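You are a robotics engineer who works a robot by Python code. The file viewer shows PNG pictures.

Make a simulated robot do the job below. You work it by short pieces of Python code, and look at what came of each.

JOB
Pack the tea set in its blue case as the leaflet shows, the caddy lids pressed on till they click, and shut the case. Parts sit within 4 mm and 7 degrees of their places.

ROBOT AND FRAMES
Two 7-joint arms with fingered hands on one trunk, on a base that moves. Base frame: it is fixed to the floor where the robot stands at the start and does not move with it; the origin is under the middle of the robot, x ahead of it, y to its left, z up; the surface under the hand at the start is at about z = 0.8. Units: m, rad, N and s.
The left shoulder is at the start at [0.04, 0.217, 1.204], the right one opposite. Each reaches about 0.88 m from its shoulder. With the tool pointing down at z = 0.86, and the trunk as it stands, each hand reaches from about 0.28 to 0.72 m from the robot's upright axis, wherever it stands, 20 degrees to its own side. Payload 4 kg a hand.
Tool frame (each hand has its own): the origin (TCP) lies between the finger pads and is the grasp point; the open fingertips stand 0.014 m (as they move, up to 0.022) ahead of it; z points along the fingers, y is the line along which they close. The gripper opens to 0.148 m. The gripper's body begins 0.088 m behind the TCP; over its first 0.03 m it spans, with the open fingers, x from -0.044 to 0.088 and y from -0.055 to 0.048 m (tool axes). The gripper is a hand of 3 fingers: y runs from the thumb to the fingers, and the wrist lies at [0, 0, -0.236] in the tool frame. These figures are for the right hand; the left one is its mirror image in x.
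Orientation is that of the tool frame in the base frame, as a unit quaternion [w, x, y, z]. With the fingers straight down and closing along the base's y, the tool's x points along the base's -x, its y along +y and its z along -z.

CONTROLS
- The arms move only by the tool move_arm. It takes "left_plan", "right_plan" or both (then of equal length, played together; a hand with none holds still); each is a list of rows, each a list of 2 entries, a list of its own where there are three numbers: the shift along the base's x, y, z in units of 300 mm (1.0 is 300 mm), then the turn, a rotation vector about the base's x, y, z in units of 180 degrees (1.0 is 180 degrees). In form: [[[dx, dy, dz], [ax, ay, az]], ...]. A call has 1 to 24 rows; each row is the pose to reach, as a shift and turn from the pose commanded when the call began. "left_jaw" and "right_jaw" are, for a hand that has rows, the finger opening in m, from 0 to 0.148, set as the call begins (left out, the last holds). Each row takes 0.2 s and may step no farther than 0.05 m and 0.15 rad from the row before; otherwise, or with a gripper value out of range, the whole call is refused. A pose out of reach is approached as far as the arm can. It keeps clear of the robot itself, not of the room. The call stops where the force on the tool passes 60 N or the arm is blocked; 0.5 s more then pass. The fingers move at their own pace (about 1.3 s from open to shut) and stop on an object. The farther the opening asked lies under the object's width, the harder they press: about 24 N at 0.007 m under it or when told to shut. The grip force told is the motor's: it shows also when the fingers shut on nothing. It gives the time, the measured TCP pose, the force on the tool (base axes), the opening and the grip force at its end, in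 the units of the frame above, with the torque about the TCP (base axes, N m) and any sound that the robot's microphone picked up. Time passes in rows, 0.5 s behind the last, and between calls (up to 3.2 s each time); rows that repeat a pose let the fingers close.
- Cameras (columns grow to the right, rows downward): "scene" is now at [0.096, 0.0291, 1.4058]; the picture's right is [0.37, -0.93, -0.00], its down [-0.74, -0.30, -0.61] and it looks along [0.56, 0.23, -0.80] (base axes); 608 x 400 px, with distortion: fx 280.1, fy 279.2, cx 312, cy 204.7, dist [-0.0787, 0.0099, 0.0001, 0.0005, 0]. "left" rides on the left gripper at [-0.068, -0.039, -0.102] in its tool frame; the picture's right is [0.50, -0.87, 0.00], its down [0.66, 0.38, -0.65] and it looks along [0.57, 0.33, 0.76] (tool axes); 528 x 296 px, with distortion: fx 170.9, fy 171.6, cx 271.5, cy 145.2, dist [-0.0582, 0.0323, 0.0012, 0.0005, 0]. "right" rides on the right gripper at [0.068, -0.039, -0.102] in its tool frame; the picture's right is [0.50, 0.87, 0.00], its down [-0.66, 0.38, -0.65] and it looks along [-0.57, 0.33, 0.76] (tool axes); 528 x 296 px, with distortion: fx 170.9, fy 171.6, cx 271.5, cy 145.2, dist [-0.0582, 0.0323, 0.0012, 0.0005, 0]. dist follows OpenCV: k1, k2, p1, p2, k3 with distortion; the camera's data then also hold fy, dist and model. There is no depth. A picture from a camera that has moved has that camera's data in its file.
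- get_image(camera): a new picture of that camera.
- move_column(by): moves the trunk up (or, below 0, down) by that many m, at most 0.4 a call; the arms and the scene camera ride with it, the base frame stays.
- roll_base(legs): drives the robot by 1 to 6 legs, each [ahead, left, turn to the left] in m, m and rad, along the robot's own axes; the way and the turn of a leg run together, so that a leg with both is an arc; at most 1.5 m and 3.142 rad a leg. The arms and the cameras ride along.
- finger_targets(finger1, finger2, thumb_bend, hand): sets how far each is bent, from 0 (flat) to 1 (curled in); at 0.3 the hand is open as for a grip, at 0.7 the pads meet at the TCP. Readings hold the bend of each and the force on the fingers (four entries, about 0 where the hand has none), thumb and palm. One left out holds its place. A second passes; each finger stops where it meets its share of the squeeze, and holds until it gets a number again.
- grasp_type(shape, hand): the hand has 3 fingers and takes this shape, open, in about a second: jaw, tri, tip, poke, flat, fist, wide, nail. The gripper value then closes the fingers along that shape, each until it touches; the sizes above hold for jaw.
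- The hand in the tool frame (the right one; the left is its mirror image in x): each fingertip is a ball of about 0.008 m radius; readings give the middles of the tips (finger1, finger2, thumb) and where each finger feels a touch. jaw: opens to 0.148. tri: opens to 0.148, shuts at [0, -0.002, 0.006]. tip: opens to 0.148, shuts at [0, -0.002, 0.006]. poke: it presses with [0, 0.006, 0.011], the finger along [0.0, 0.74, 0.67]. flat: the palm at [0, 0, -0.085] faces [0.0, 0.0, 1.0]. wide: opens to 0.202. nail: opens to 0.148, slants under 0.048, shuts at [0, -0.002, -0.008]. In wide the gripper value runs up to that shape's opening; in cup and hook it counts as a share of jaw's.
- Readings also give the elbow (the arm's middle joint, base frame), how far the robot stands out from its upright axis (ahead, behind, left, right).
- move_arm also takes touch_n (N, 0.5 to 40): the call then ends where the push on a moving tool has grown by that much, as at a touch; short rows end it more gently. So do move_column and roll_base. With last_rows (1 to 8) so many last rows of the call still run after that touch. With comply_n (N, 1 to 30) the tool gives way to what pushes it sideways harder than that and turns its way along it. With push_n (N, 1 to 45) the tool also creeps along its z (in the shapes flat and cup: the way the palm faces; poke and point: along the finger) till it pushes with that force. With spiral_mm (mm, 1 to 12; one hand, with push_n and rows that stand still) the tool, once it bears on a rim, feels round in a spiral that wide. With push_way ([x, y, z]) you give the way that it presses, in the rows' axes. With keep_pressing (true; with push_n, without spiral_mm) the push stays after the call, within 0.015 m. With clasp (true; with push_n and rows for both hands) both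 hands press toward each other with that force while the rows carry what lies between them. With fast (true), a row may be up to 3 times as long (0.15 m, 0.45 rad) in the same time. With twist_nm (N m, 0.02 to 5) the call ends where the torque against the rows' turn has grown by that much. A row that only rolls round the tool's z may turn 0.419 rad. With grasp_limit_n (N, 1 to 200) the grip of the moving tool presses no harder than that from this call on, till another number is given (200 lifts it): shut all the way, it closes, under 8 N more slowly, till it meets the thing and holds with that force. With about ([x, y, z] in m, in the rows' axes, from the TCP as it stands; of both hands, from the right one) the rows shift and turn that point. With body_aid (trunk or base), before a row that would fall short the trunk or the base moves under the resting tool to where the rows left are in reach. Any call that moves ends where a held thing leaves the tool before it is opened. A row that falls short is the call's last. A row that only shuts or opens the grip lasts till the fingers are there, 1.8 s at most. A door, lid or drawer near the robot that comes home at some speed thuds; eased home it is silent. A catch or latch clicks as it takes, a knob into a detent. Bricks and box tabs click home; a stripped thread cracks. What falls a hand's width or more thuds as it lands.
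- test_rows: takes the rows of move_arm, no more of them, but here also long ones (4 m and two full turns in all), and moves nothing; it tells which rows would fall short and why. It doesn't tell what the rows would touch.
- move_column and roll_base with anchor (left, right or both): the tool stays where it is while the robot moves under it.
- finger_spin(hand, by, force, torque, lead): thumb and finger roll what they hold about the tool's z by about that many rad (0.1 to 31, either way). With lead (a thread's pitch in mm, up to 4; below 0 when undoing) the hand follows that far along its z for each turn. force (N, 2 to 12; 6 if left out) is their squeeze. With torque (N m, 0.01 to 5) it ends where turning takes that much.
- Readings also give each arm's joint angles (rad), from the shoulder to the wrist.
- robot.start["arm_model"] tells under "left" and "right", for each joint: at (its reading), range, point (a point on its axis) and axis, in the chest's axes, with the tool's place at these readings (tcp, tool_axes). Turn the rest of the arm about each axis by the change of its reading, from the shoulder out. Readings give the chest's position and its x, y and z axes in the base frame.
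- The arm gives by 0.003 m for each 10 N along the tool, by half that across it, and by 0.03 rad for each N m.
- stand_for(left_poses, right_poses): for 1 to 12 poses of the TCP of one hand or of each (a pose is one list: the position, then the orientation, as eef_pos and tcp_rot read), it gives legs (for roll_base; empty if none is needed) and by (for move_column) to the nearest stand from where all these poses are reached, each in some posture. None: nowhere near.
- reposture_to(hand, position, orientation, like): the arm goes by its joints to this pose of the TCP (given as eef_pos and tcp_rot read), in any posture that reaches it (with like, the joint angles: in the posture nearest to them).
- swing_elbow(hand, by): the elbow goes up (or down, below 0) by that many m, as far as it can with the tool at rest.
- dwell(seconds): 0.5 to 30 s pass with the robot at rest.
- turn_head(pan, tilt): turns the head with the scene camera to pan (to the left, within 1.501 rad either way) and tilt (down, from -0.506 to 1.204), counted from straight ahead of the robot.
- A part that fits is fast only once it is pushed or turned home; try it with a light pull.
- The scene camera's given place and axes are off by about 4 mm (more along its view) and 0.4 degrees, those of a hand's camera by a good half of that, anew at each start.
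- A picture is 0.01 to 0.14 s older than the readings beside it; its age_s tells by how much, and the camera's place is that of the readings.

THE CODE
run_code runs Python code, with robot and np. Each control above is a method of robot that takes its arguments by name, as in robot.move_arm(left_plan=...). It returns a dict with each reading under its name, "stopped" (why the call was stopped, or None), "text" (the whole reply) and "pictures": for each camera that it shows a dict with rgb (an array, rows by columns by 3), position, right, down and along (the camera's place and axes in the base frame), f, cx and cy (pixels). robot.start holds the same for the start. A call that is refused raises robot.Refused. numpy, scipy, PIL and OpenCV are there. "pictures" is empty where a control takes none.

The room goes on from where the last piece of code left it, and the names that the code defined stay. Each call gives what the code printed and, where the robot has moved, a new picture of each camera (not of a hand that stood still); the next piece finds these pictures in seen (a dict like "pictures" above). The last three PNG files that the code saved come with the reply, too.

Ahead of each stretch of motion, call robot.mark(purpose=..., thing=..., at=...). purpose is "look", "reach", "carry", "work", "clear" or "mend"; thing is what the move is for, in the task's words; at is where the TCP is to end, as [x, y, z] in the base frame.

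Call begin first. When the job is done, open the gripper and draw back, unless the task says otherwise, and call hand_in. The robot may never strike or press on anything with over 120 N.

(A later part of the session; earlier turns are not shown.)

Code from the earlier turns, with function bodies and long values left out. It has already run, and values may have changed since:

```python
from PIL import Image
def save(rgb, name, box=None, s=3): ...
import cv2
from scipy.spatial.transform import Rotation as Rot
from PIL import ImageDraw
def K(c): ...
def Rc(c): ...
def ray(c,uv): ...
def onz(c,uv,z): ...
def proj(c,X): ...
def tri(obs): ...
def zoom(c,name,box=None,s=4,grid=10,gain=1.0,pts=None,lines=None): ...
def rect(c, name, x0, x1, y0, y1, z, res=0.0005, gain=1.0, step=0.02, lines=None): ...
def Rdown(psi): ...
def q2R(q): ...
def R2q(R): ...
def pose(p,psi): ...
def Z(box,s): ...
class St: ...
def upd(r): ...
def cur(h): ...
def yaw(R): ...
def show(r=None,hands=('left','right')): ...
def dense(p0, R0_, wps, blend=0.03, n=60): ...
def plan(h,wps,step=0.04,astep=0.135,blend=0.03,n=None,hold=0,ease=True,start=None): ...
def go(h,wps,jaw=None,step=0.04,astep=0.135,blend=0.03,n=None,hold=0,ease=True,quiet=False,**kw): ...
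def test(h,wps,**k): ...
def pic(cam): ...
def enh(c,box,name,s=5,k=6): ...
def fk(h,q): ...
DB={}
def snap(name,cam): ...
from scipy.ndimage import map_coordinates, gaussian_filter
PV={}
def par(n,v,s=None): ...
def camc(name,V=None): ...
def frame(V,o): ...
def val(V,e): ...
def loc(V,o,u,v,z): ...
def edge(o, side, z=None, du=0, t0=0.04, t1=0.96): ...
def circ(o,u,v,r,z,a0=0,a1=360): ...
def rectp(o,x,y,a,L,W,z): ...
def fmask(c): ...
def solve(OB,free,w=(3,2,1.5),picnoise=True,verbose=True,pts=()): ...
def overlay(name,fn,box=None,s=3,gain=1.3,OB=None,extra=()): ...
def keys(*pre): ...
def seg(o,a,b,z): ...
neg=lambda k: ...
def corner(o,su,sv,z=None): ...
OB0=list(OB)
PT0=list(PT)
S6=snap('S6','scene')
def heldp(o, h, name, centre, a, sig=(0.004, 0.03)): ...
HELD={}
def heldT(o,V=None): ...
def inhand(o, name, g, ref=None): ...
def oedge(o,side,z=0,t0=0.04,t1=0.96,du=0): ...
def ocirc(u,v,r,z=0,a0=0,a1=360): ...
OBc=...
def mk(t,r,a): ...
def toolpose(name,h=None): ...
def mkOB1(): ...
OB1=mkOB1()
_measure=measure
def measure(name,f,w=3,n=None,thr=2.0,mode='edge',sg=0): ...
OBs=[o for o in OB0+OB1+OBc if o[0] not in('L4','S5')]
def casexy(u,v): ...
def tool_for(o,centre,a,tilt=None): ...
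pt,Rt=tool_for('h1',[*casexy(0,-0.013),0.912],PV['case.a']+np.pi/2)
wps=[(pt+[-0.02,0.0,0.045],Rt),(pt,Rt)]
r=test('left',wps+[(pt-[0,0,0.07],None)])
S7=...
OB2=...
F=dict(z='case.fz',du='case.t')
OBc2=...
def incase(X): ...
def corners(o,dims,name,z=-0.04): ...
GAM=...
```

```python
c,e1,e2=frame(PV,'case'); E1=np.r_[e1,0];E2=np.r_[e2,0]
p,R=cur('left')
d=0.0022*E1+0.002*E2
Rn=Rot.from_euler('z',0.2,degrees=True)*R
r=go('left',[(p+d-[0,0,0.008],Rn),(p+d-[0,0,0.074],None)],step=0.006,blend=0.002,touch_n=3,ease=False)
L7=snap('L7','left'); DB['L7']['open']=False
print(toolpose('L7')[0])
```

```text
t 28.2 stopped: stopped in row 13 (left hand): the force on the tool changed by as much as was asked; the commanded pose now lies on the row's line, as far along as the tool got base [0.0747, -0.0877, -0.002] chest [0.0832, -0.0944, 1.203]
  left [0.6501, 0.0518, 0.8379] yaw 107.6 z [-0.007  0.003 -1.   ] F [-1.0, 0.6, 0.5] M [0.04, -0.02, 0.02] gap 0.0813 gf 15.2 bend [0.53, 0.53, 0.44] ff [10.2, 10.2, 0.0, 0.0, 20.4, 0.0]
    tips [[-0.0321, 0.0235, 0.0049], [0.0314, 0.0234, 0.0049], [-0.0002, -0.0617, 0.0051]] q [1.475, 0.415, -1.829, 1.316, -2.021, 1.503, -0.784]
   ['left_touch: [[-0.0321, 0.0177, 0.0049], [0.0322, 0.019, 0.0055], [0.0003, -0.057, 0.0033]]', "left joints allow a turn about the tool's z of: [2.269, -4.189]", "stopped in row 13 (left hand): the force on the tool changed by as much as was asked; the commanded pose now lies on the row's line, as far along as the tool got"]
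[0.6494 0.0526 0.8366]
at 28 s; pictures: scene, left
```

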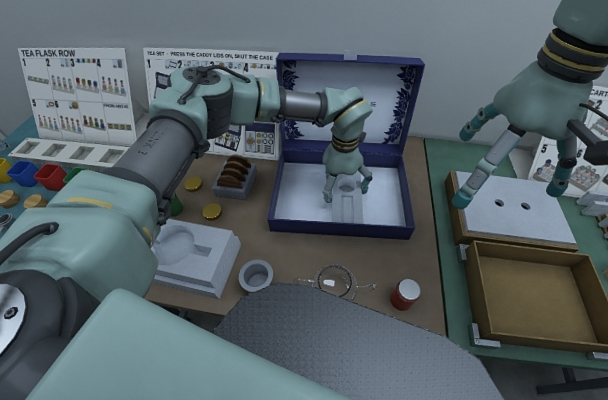

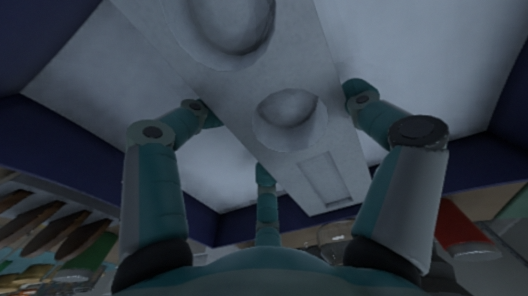

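```python
def orect(name,fn,o,L,W,z,res=0.00025,gain=1.4,curves=(),ret=False,off=(0,0)):
    # picture rectified in the frame of object o: up=+u, left=+v
    c=camc(name);us=np.arange(L/2,-L/2,-res)+off[0];vs=np.arange(W/2,-W/2,-res)+off[1];U,Vv=np.meshgrid(us,vs,indexing='ij')
    X=loc(PV,o,U.ravel(),Vv.ravel(),z);uv=proj(c,X).reshape(U.shape+(2,)).astype(np.float32)
    q=(X-c['position'])@Rc(c);bad=((q[:,2]<=0)|(np.hypot(q[:,0],q[:,1])>2.1*q[:,2])).reshape(U.shape)
    out=cv2.remap(np.asarray(c['rgb']).astype(np.uint8),uv[...,0],uv[...,1],cv2.INTER_CUBIC).astype(float);out[bad]=0
    if isinstance(gain,tuple): out=(out-gain[0])*255/(gain[1]-gain[0])
    else: out=out*gain
    im=Image.fromarray(np.clip(out,0,255).astype(np.uint8));d=ImageDraw.Draw(im)
    f=lambda u,v:((vs[0]-v)/res,(us[0]-u)/res)
    for u in np.arange(-0.3,0.3,0.01):
        for v in np.arange(-0.3,0.3,0.01):
            x,y=f(u,v); d.point([(x,y),(x+1,y),(x,y+1),(x-1,y),(x,y-1)],fill=(255,255,0))
        d.text((1,f(u,0)[1]-5),'%d'%round(u*1000),fill=(255,80,0));d.text((f(0,u)[0]-8,1),'%d'%round(u*1000),fill=(255,80,0))
    cc,e1,e2=frame(PV,o)
    for g in curves:
        X=g(PV,np.linspace(0,1,60)) if callable(g) else np.array(g); d.line([f((x[:2]-cc)@e1,(x[:2]-cc)@e2) for x in X],fill=(255,0,0))
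    if fn: im.save(fn)
    return im
orect('S6','a.png','i2',0.15,0.26,PV['i2.z'],0.0002,(60,190))
zoom(S6,'b.png',(120,205,230,285),12,10,1.4)
zoom(S7,'c.png',(200,170,280,260),12,10,1.2) if False else None
zoom(DB['L2'],'c.png',(0,100,130,200),10,10,1.6)
```

```text
at 28 s; pictures: a.png, b.png, c.png
```

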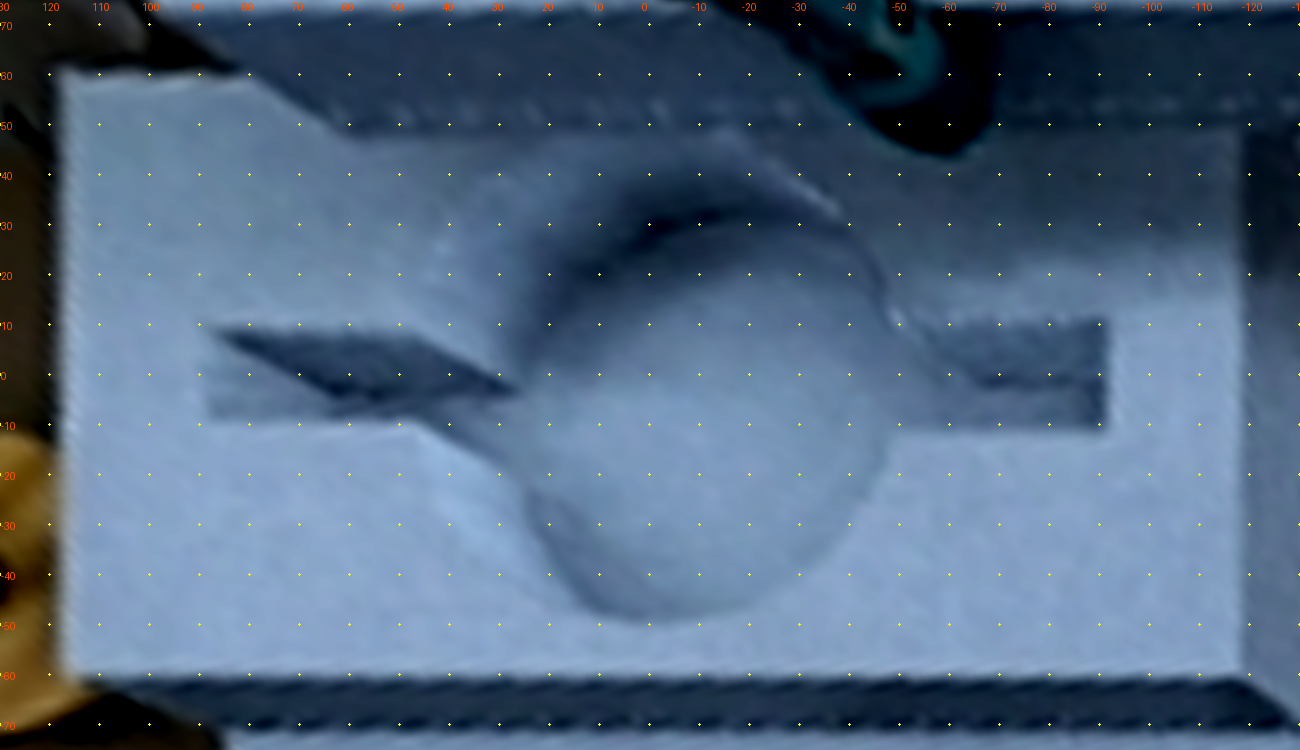

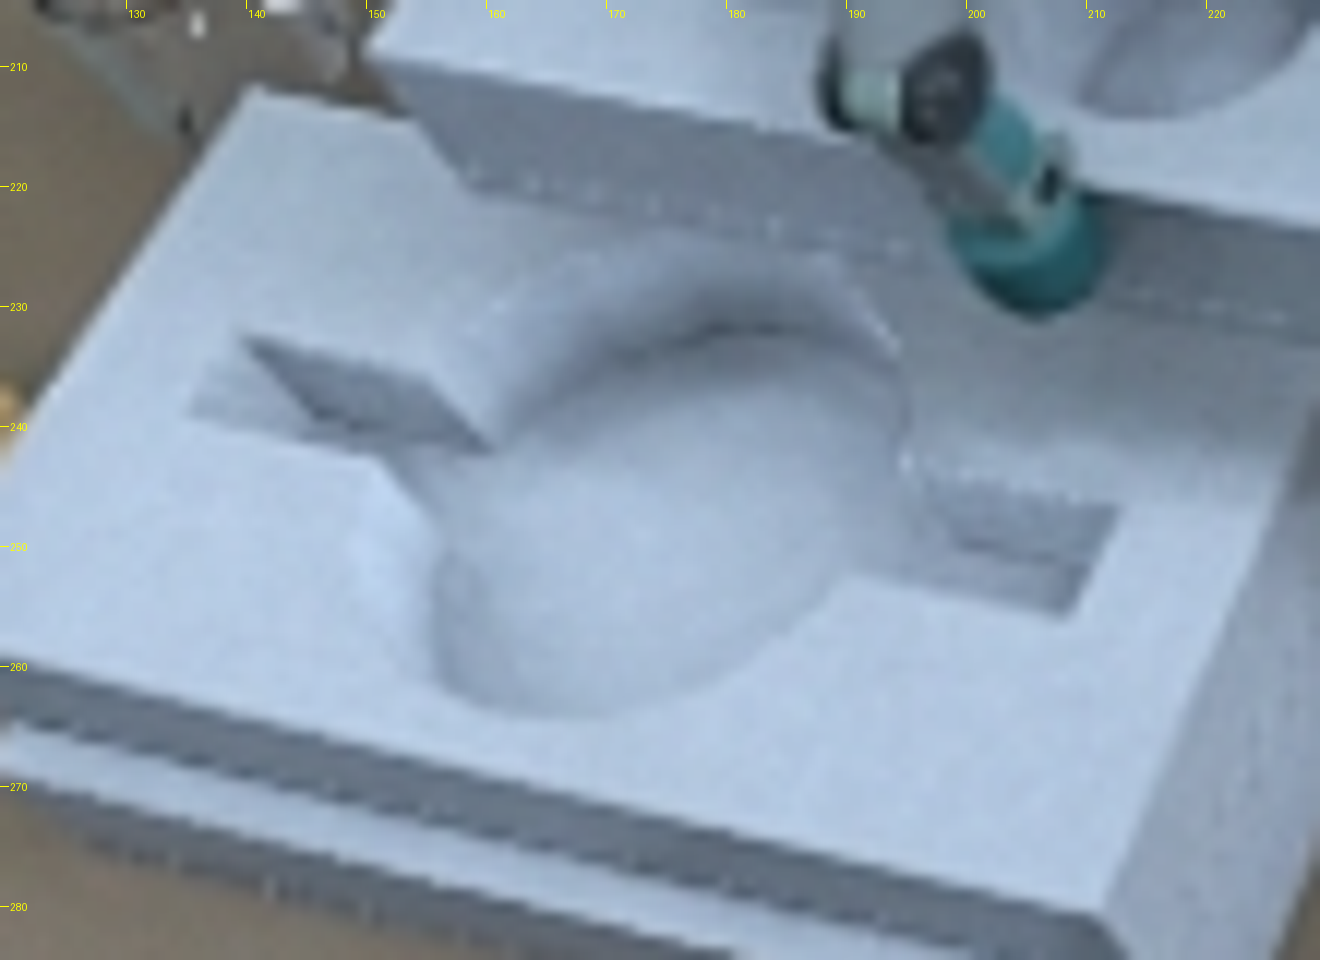

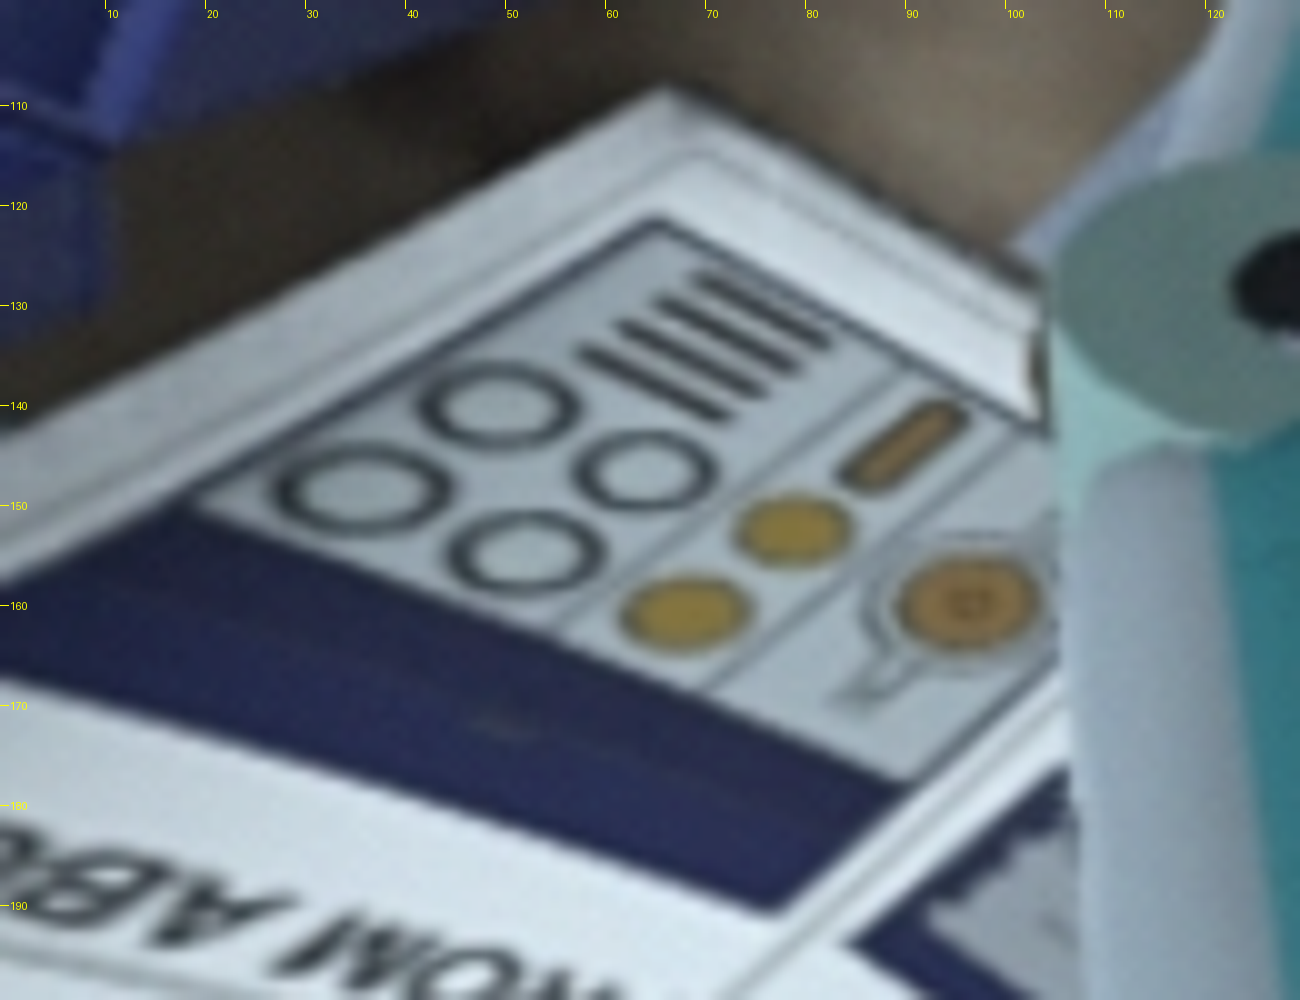

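```python
def toolray(name,uv):
    c=camc(name);p,R=toolpose(name);d=ray(c,uv)[0];return R.T@(c['position']-p),R.T@d
def onx(name,uv,x):
    o,d=toolray(name,uv);return o+d*(x-o[0])/d[0]
for nme,pip,dip in(('L2',(1206/3-.5,383/3-.5),(1177/3-.5,254/3-.5)),('L3',(1235/3-.5,385/3-.5),(1076/3-.5,300/3-.5)),('L6',(1247/3-.5,383/3-.5),(1087/3-.5,298/3-.5))):
    print(nme,'PIP',onx(nme,pip,-0.0105)*1000,'DIP',onx(nme,dip,-0.009)*1000,DB[nme]['r']['left_fingertips'][2])
def thumbview(name,fn):
    c=camc(name);p,R=toolpose(name);res=0.00015
    ys=np.arange(-0.11,-0.02,res);zs=np.arange(-0.10,0.025,res);Zz,Y=np.meshgrid(zs,ys,indexing='ij')
    X=np.c_[np.zeros(Y.size),Y.ravel(),Zz.ravel()]@R.T+p;uv=proj(c,X).reshape(Y.shape+(2,)).astype(np.float32)
    out=cv2.remap(np.asarray(c['rgb']).astype(np.uint8),uv[...,0],uv[...,1],cv2.INTER_CUBIC)
    im=Image.fromarray(np.clip(out*1.8,0,255).astype(np.uint8));d=ImageDraw.Draw(im)
    for y in np.arange(-0.11,-0.02,0.01):
        for z in np.arange(-0.1,0.025,0.01): d.ellipse([(y+0.11)/res-1,(z+0.1)/res-1,(y+0.11)/res+1,(z+0.1)/res+1],fill=(255,255,0))
    t=DB[name]['r']['left_fingertips'][2];x,y=(t[1]+0.11)/res,(t[2]+0.1)/res;rr=0.008/res;d.ellipse([x-rr,y-rr,x+rr,y+rr],outline=(255,0,0))
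    return im
A,B=thumbview('L2',None),thumbview('L6',None);M=Image.new('RGB',(A.width*2,A.height));M.paste(A,(0,0));M.paste(B,(A.width,0));M.save('a.png')
```

```text
L2 PIP [-10.5    -65.0348 -50.1969] DIP [ -9.     -76.9954 -19.076 ] [-0.0001, -0.0816, 0.0059]
L3 PIP [-10.5    -67.4841 -50.8637] DIP [ -9.     -60.3009 -17.6402] [-0.0002, -0.0592, 0.0057]
L6 PIP [-10.5    -68.7204 -51.2794] DIP [ -9.     -62.0438 -18.6409] [-0.0002, -0.0617, 0.0051]
at 28 s; pictures: a.png
```

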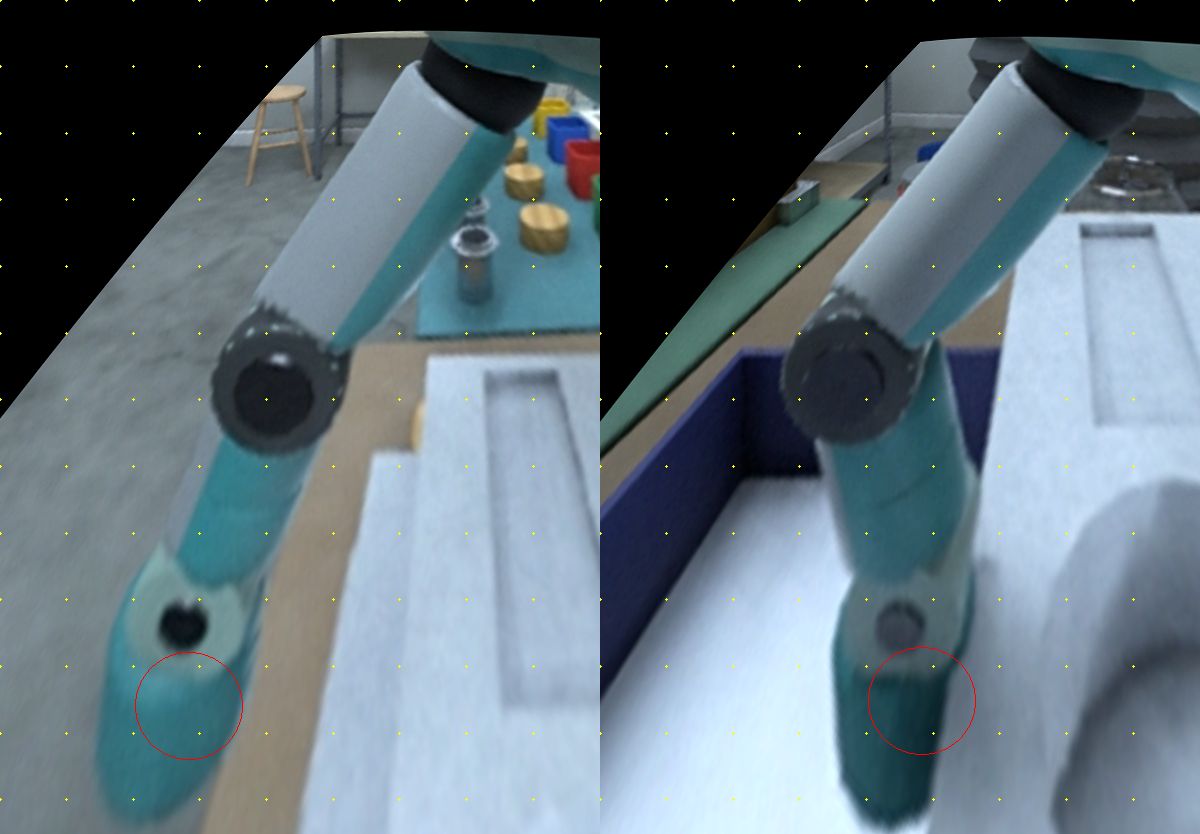

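```python
def release(h,jaw,up=0.06,wait=2,step=0.03,**kw):
    rows=[[[0,0,0],[0,0,0]]]*wait+plan(h,[(cur(h)[0]+[0,0,up],None)],step=step)
    r=upd(robot.move_arm(**{h+'_plan':rows,h+'_jaw':float(jaw)},**kw)); show(r,(h,)); return r
p,R=cur('left')
robot.mark(purpose="clear",thing="caddy insert",at=list(map(float,p+[0,0,0.07])))
release('left',0.128,0.07,3)
L8=snap('L8','left'); DB['L8']['open']=True
g2=np.array([PV['i2.x'],PV['i2.y'],0.871]); psi=70.2
wps=[([0.55,0.14,0.96],Rdown(95)),(g2+[0.03,-0.03,0.085],Rdown(psi)),(g2+[0,0,0.05],None)]
r=test('left',wps+[(g2,None)])
if 'every row' in r['text']:
    robot.mark(purpose="reach",thing="teapot insert (by its pocket)",at=list(map(float,g2)))
    go('left',wps,jaw=0.045,hold=1)
    L9=snap('L9','left'); DB['L9']['open']=False; S8=snap('S8','scene'); R4=snap('R4','right')
    zoom(L9,'a.png',None,3,20,1.3); thumbview('L9',None).save('b.png'); zoom(L8,'c.png',None,3,20,1.3)
```

```text
t 31.2 stopped: None base [0.0747, -0.0877, -0.002] chest [0.0829, -0.0944, 1.203]
  left [0.6484, 0.0531, 0.9073] yaw 107.7 z [-0.005  0.003 -1.   ] F [0.2, -0.3, 0.7] M [0.0, 0.01, -0.01] gap 0.1297 gf 0.0 bend [0.35, 0.35, 0.35] ff [0.1, 0.0, 0.0, 0.0, 0.0, 0.1]
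    tips [[-0.0616, 0.0373, 0.0058], [0.0632, 0.036, 0.0067], [-0.0003, -0.0725, 0.006]] q [1.604, 0.443, -1.822, 1.389, -1.977, 1.607, -0.806]
   ["left joints allow a turn about the tool's z of: [2.094, -4.189]"]
14 rows: every row is in reach
left fingertips at the last pose, as now bent (base frame): [[0.4, 0.342, 0.865], [0.282, 0.383, 0.865], [0.305, 0.26, 0.865]]
t 35.0 stopped: None base [0.0747, -0.0877, -0.002] chest [0.0802, -0.0914, 1.2022]
  left [0.3297, 0.3287, 0.9215] yaw 70.2 z [ 0.004 -0.001 -1.   ] F [0.6, -0.1, 0.8] M [0.01, 0.01, -0.01] gap 0.044 gf 0.0 bend [0.58, 0.58, 0.58] ff [0.0, 0.0, 0.0, 0.0, 0.1, 0.0]
    tips [[-0.0263, 0.0155, 0.0058], [0.0262, 0.0155, 0.0065], [-0.0006, -0.0303, 0.0062]] q [1.881, 1.707, -2.037, 2.419, -2.285, 1.803, -1.752]
   ["left joints allow a turn about the tool's z of: [1.222, -4.887]"]
at 35 s; pictures: scene, left, a.png, b.png, c.png
```

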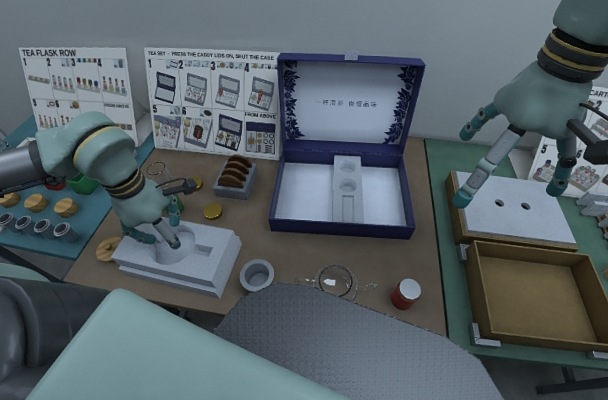

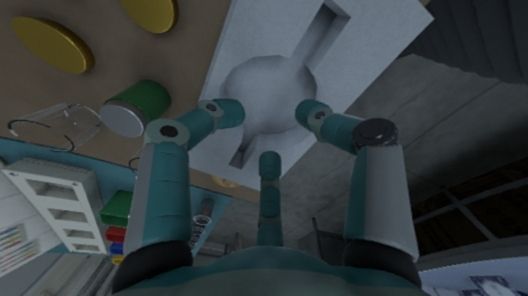

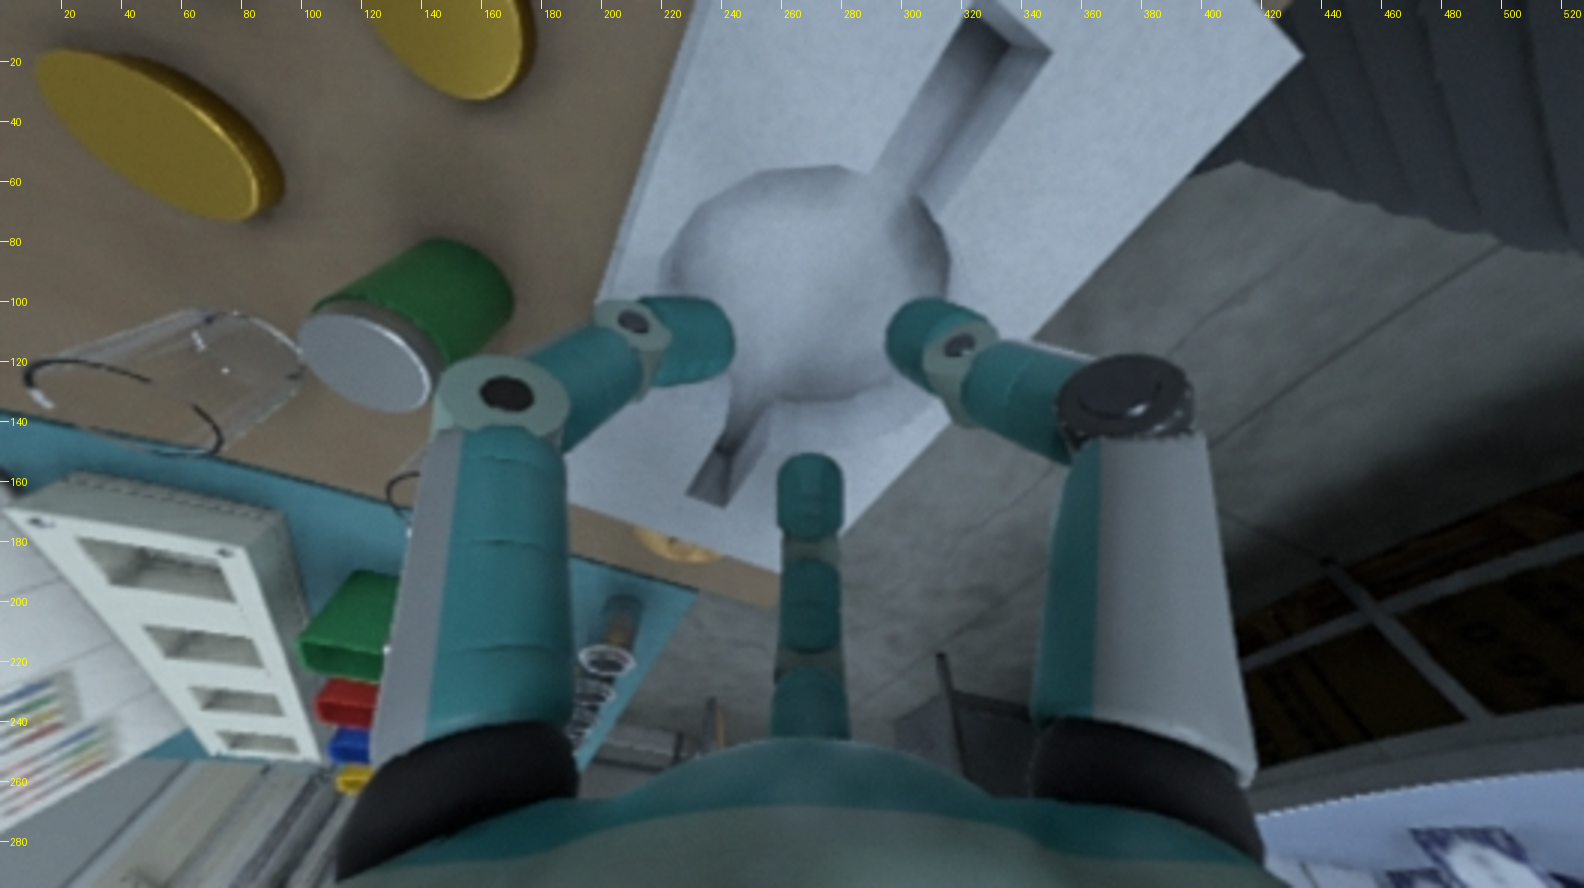

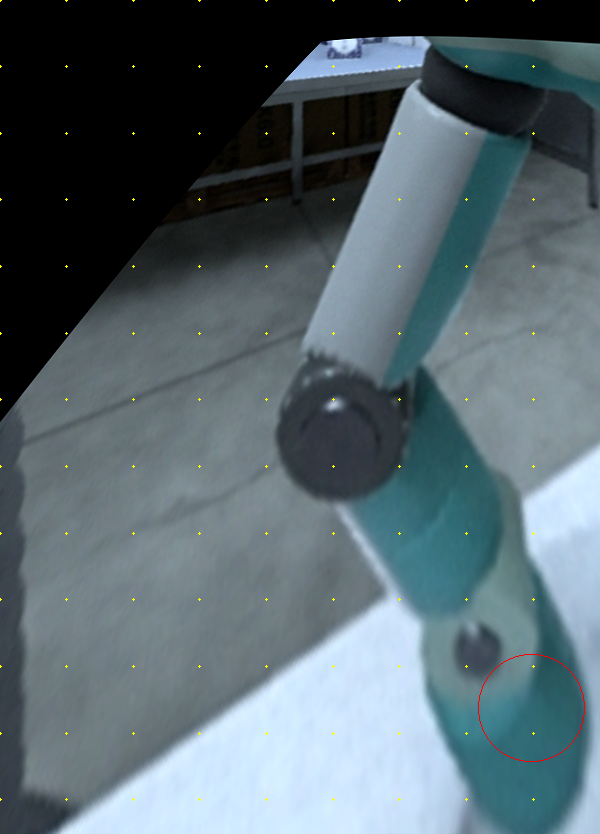

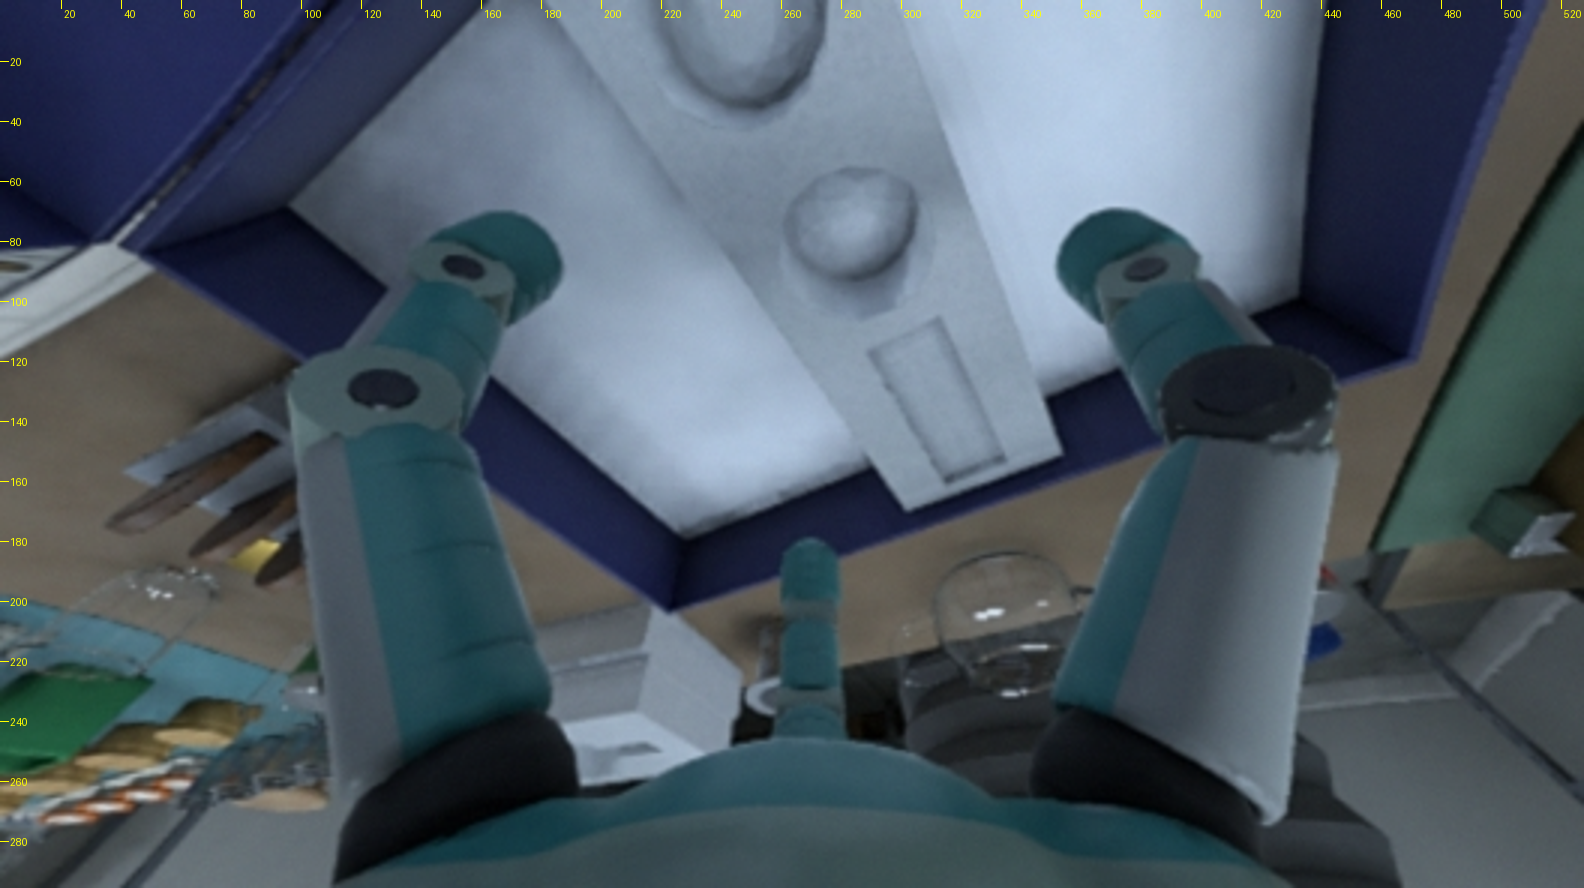

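```python
MK={'r30':[(138,296),(142,120),(195,96),(248,96),(248,130),(192,160),(196,258),(254,238),(256,148),(284,148),(286,238),(340,258),(345,156),(292,128),(292,96),(335,96),(400,118),(422,296)]}
DB['L9']['masks']=[MK['r30']]
par('i2.pr',0.0495,0.003);par('i2.pv',0,0.003)
OB3=[('L9',edge('i2','u+',t0=0.3,t1=0.7)),('L9',edge('i2','u-')),('L9',edge('i2','v-',t1=0.3)),('L9',edge('i2','v+',t0=0.3)),('L9',circ('i2',0,'i2.pv','i2.pr','i2.z',-75,0)),('L9',circ('i2',0,'i2.pv','i2.pr','i2.z',-150,-105)),
     ('S8',edge('i2','u-')),('S8',edge('i2','u+',t1=0.3)),('S8',edge('i3','u-')),('S8',edge('case','u-',z=0.8)),('S8',edge('case','v-')),('S8',edge('case','v+'))]
solve([o for o in OBs if o[0] in('L0','L1','L2','S0','S6')]+OB3,keys('i2'),w=(3,1.5))
g2=np.r_[loc(PV,'i2',0,PV['i2.pv'],0)[0][:2],0.870]
go('left',[(g2,Rdown(70.2))],step=0.025)
r=go('left',[(None,None)],jaw=0.070,n=1,hold=2)
L10=snap('L10','left'); DB['L10']['open']=False; zoom(L10,'a.png',None,3,20,1.3)
```

```text
median |res| px by picture: {'L0': 0.09, 'L1': 0.06, 'L2': 0.11, 'L9': 0.09, 'S0': 0.06, 'S6': 0.07, 'S8': 0.08}
i2.x=328.6(0.1)  i2.y=328.5(0.2)  i2.a=10.17(0.05)  i2.L=120.9(0.1)  i2.W=235.6(0.4)  i2.z=881.5(0.3)  i2.pr=47.0(0.2)  i2.pv=-0.2(0.4)
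t 36.2 stopped: None base [0.0747, -0.0878, -0.002] chest [0.0802, -0.0935, 1.2023]
  left [0.328, 0.3259, 0.8715] yaw 70.2 z [ 0.002  0.002 -1.   ] F [-1.6, -2.2, 5.6] M [0.13, -0.06, 0.0] gap 0.0423 gf 0.1 bend [0.6, 0.6, 0.58] ff [5.0, 4.2, 0.1, 0.1, 1.0, 0.0]
    tips [[-0.0219, 0.014, 0.0049], [0.0231, 0.0141, 0.0045], [-0.0006, -0.0303, 0.0062]] q [1.778, 1.667, -2.159, 2.382, -2.339, 1.578, -1.621]
   ['left_touch: [[-0.0446, 0.0242, -0.008], [0.0454, 0.0254, -0.0077], [0.0001, -0.0456, -0.0078]]', "left joints allow a turn about the tool's z of: [1.396, -4.712]"]
t 39.3 stopped: None base [0.0747, -0.0877, -0.002] chest [0.0782, -0.0937, 1.2032]
  left [0.3298, 0.3262, 0.8821] yaw 70.7 z [ 0.012  0.012 -1.   ] F [-0.4, 4.0, 31.6] M [0.31, -0.15, 0.38] gap 0.0653 gf 0.1 bend [0.53, 0.52, 0.52] ff [27.1, 24.5, 0.1, 0.0, 28.1, 0.1]
    tips [[-0.034, 0.0196, 0.0049], [0.0357, 0.0189, 0.0057], [0.0002, -0.0395, 0.0048]] q [1.792, 1.672, -2.131, 2.393, -2.34, 1.621, -1.632]
   ['left_mean force: [-0.95, 3.05, 22.18]', 'left_touch: [[-0.0437, 0.0225, 0.0029], [0.0464, 0.0248, 0.003], [-0.0005, -0.0479, 0.0023]]', 'right_mean force: [-0.03, 0.18, -0.12]', "left joints allow a turn about the tool's z of: [1.396, -4.712]"]
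at 39 s; pictures: scene, left, a.png
```

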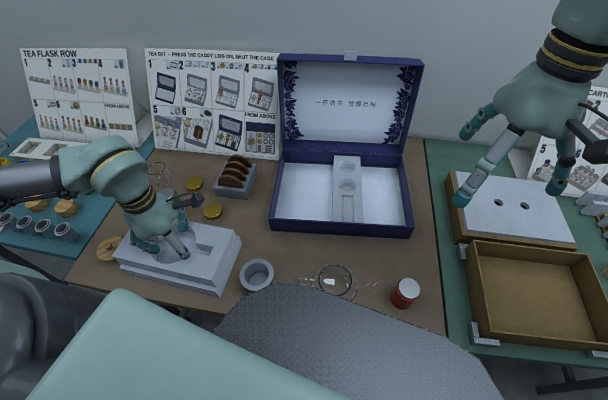

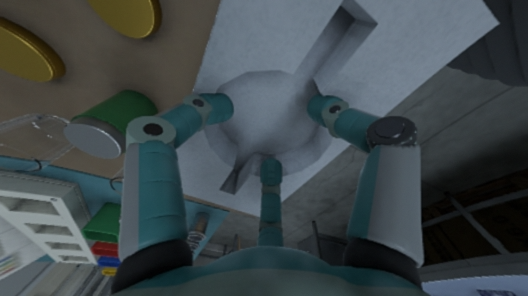

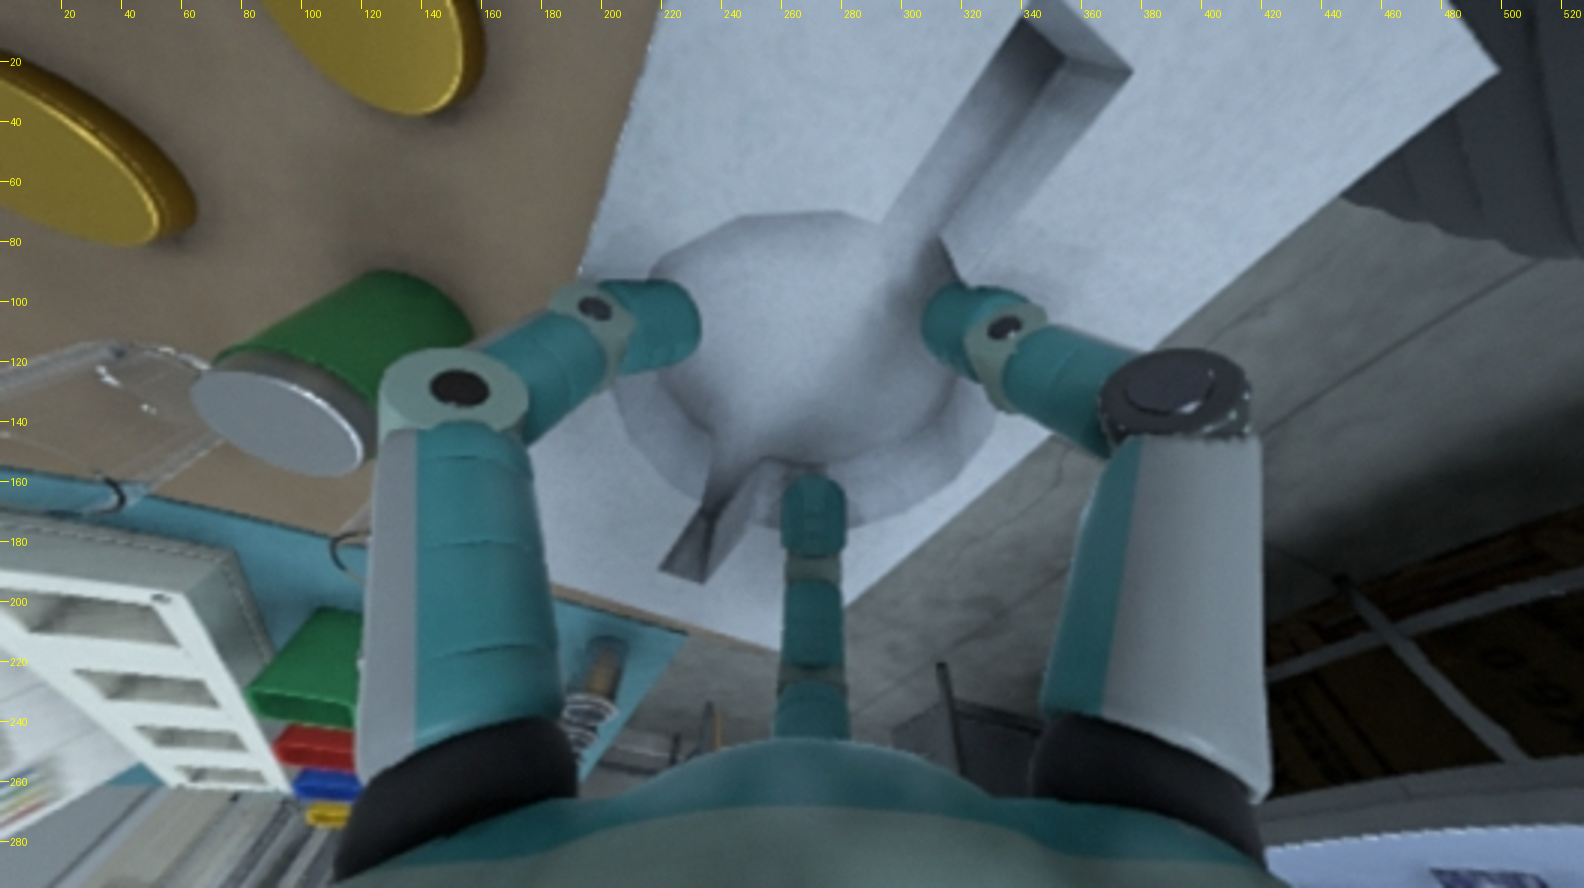

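```python
robot.mark(purpose="mend",thing="teapot insert (grip anew with straight fingers)",at=[float(g2[0]),float(g2[1]),0.882])
r=upd(robot.move_arm(left_plan=[[[0,0,z/0.3],[0,0,0]] for z in (0.008,0.016,0.03,0.040,0.042)],left_jaw=0.05)); show(r,('left',))
r=upd(robot.grasp_type(shape='flat',hand='left')); show(r,('left',))
L11=snap('L11','left'); DB['L11']['open']=False; zoom(L11,'a.png',None,3,20,1.3)
```

```text
t 41.2 stopped: None base [0.0747, -0.0877, -0.002] chest [0.0804, -0.0912, 1.2032]
  left [0.328, 0.3269, 0.9114] yaw 70.2 z [-0.    -0.002 -1.   ] F [0.9, -0.1, 0.1] M [-0.01, 0.01, 0.01] gap 0.0503 gf 0.1 bend [0.57, 0.57, 0.56] ff [0.0, 0.1, 0.1, 0.0, 0.0, 0.1]
    tips [[-0.028, 0.0157, 0.005], [0.0287, 0.0169, 0.0063], [-0.0006, -0.0332, 0.006]] q [1.815, 1.7, -2.019, 2.416, -2.29, 1.752, -1.724]
   ["left joints allow a turn about the tool's z of: [1.222, -4.887]"]
t 42.1 stopped: None base [0.0747, -0.0877, -0.002] chest [0.0805, -0.0913, 1.2032]
  left [0.3282, 0.3268, 0.9112] yaw 70.2 z [-0.    -0.002 -1.   ] F [0.5, -0.2, -0.3] M [-0.01, -0.01, 0.01] gap 0.0 gf 0.1 bend [0.6, 0.6, 0.79] ff [0.0, 0.0, 0.0, 0.0, 0.1, 0.0]
    tips [[-0.0143, 0.013, 0.0157], [0.0181, 0.0094, 0.0149], [0.0005, 0.0304, -0.0067]] q [1.815, 1.7, -2.019, 2.416, -2.288, 1.752, -1.723]
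at 42 s; pictures: scene, left, a.png
```

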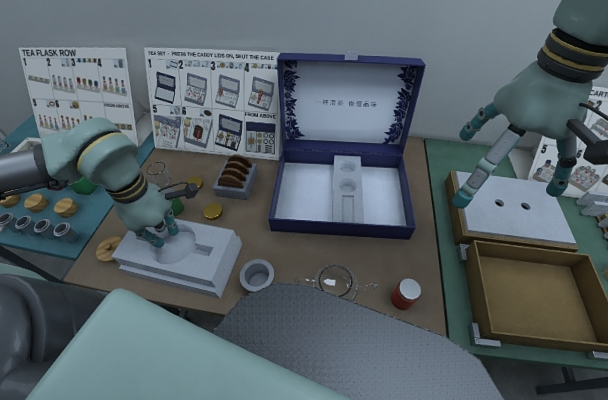

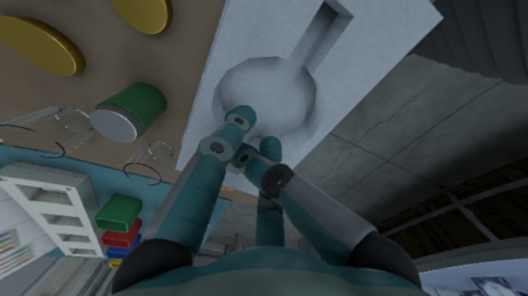

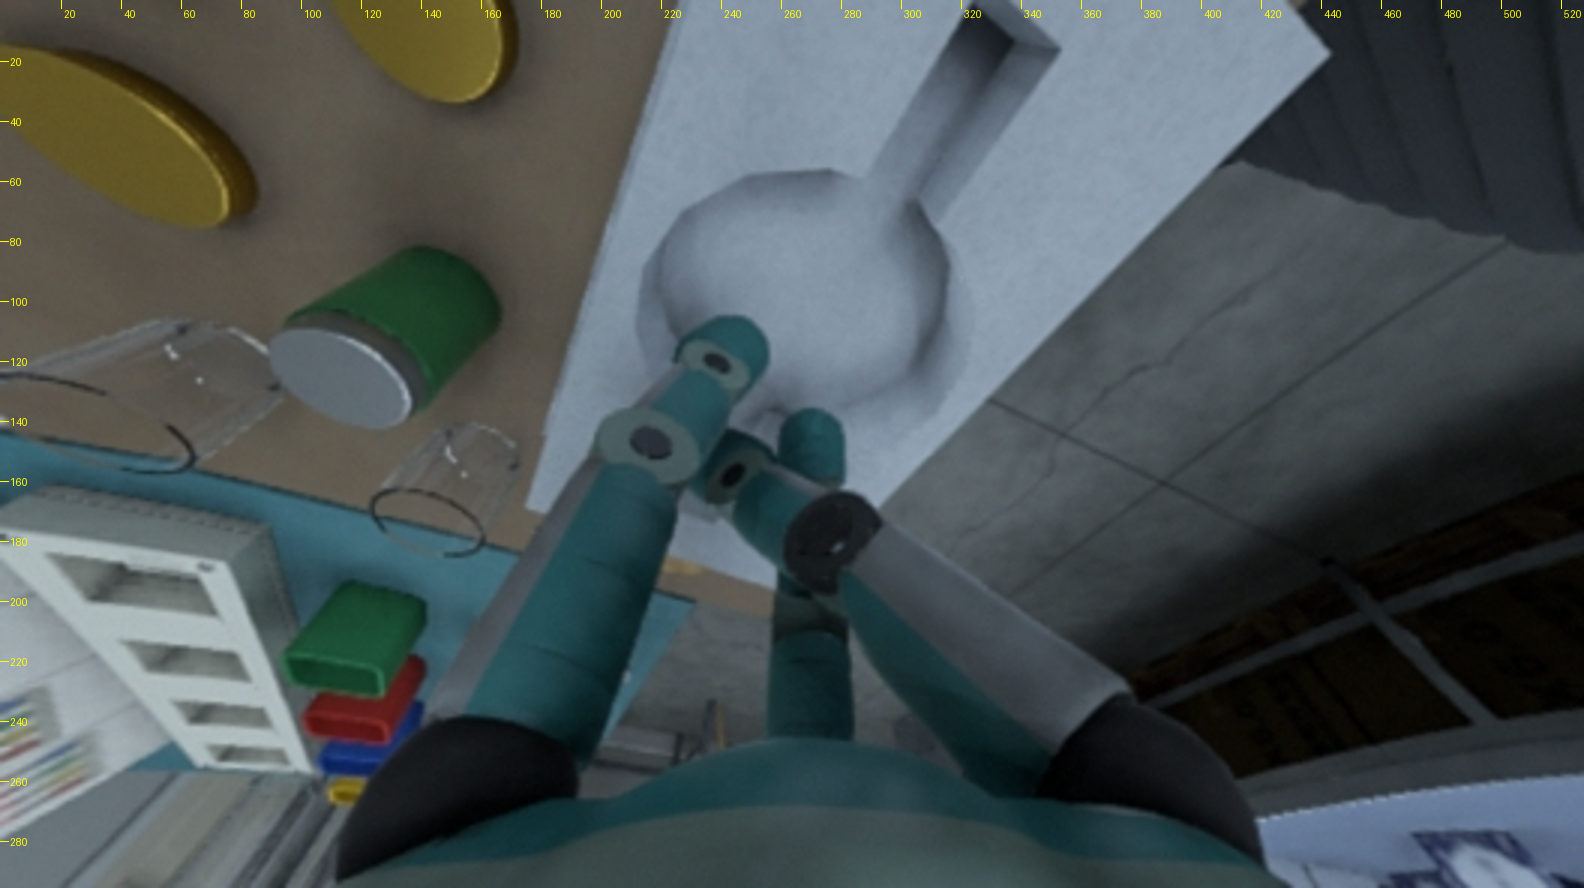

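```python
g2=loc(PV,'i2',-0.0545,0,0.877)[0]; print(g2)
test('left',[(g2+[0,0,0.035],Rdown(190.2)),(g2,None)])
test('left',[(g2+[0,0,0.035],Rdown(190.2)),(g2+[0,0,0.06],None)])
# finger 1's joints, turned into the thumb's plane
def fingerj(name,uv,off):
    o,d=toolray(name,uv); M=Rot.from_euler('z',120,degrees=True).as_matrix(); o=M@o;d=M@d
    return (o+d*(off-o[0])/d[0])*1000
for nme,pip,dip in(('L2',(403/3-.5,387/3-.5),(440/3-.5,256/3-.5)),('L8',(383/3-.5,388/3-.5),(463/3-.5,266/3-.5)),('L9',(506/3-.5,394/3-.5),(633/3-.5,321/3-.5))):
    print(nme,fingerj(nme,pip,0.0095),fingerj(nme,dip,0.0085),DB[nme]['r']['left_fingertips'][0])
print('thumb L9',onx('L9',(1118/3-.5,392/3-.5),-0.0105)*1000,onx('L9',(959/3-.5,346/3-.5),-0.009)*1000)
```

```text
[0.2749 0.3188 0.877 ]
18 rows: left hand would fall short: row 14, 15, 16, 17 (row 14: joint 4 at its end (1 is at the shoulder); short by 0.005 m and 0.122 rad; the last pose is in reach with the trunk moved by 0.05 m; with body_aid the robot looks for a place from which the rows are in reach)
left fingertips at the last pose, as now bent (base frame): [[0.26, 0.331, 0.862], [0.268, 0.3, 0.862], [0.245, 0.314, 0.884]]
18 rows: left hand would fall short: row 14, 15, 16, 17, 18 (row 14: joint 4 at its end (1 is at the shoulder); short by 0.005 m and 0.122 rad; the last pose is in reach with the trunk moved by 0.1 m; with body_aid the robot looks for a place from which the rows are in reach)
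left fingertips at the last pose, as now bent (base frame): [[0.26, 0.331, 0.922], [0.268, 0.3, 0.922], [0.245, 0.314, 0.944]]
L2 [  9.5    -65.2623 -50.3101] [  8.5    -76.9029 -19.183 ] [-0.0707, 0.0409, 0.0055]
L8 [  9.5    -67.4443 -50.5524] [  8.5    -73.9714 -17.9152] [-0.0616, 0.0373, 0.0058]
L9 [  9.5    -54.4254 -42.2631] [  8.5    -44.3878  -9.9232] [-0.0263, 0.0155, 0.0058]
thumb L9 [-10.5    -56.3684 -44.1179] [ -9.     -39.0902 -15.6161]
at 42 s; pictures: scene
```

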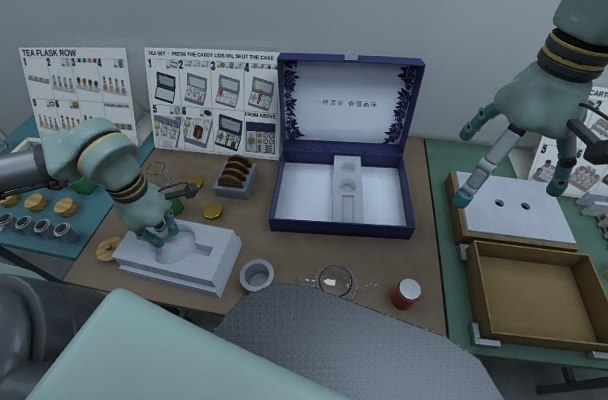

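```python
g2=loc(PV,'i2',-0.0525,0,0.8765)[0]
robot.mark(purpose="mend",thing="teapot insert (pinch the pocket's wall)",at=list(map(float,g2)))
r=upd(robot.move_column(by=0.08)); show(r,('left',))
r=upd(robot.grasp_type(shape='jaw',hand='left'))
wps=[(g2+[0,0,0.03],Rdown(190.2))]
r=test('left',wps+[(g2,None)])
if 'every row' in r['text']:
    go('left',wps,jaw=0.066,hold=1,astep=0.145)
    L12=snap('L12','left'); DB['L12']['open']=False; S9=snap('S9','scene')
    overlay('L12','a.png',None,3,1.4,OB=[],extra=[edge('i2',k) for k in('u+','u-','v+','v-')]+[circ('i2',0,0,0.0495,'i2.z')])
```

```text
t 43.8 stopped: None base [0.0747, -0.0877, -0.002] chest [0.0799, -0.0921, 1.2845]
  left [0.3285, 0.3283, 0.9923] yaw 70.2 z [-0.002  0.    -1.   ] F [-0.2, 0.6, -0.8] M [0.0, 0.01, 0.02] gap 0.0 gf 0.1 bend [0.61, 0.6, 0.76] ff [0.1, 0.0, 0.1, 0.1, 0.0, 0.1]
    tips [[-0.0128, 0.0124, 0.0146], [0.0159, 0.0076, 0.014], [0.0001, 0.0342, -0.0099]] q [1.836, 1.702, -2.04, 2.414, -2.292, 1.756, -1.728]
18 rows: every row is in reach
left fingertips at the last pose, as now bent (base frame): [[0.227, 0.38, 0.868], [0.25, 0.246, 0.868], [0.352, 0.333, 0.867]]
t 48.5 stopped: None base [0.0747, -0.0877, -0.002] chest [0.0811, -0.092, 1.2868]
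  left [0.276, 0.3195, 0.9059] yaw -169.7 z [-0.003  0.005 -1.   ] F [-0.2, 0.6, -0.2] M [0.02, 0.02, 0.03] gap 0.0665 gf 0.1 bend [0.52, 0.53, 0.52] ff [0.0, 0.1, 0.0, 0.1, 0.1, 0.0]
    tips [[-0.0342, 0.0206, 0.0056], [0.0343, 0.0203, 0.005], [-0.0001, -0.0398, 0.0059]] q [1.55, 1.705, -2.22, 2.443, -2.506, 1.372, 0.648]
   ["left joints allow a turn about the tool's z of: [3.665, -2.443]"]
at 48 s; pictures: scene, right, left, a.png
```

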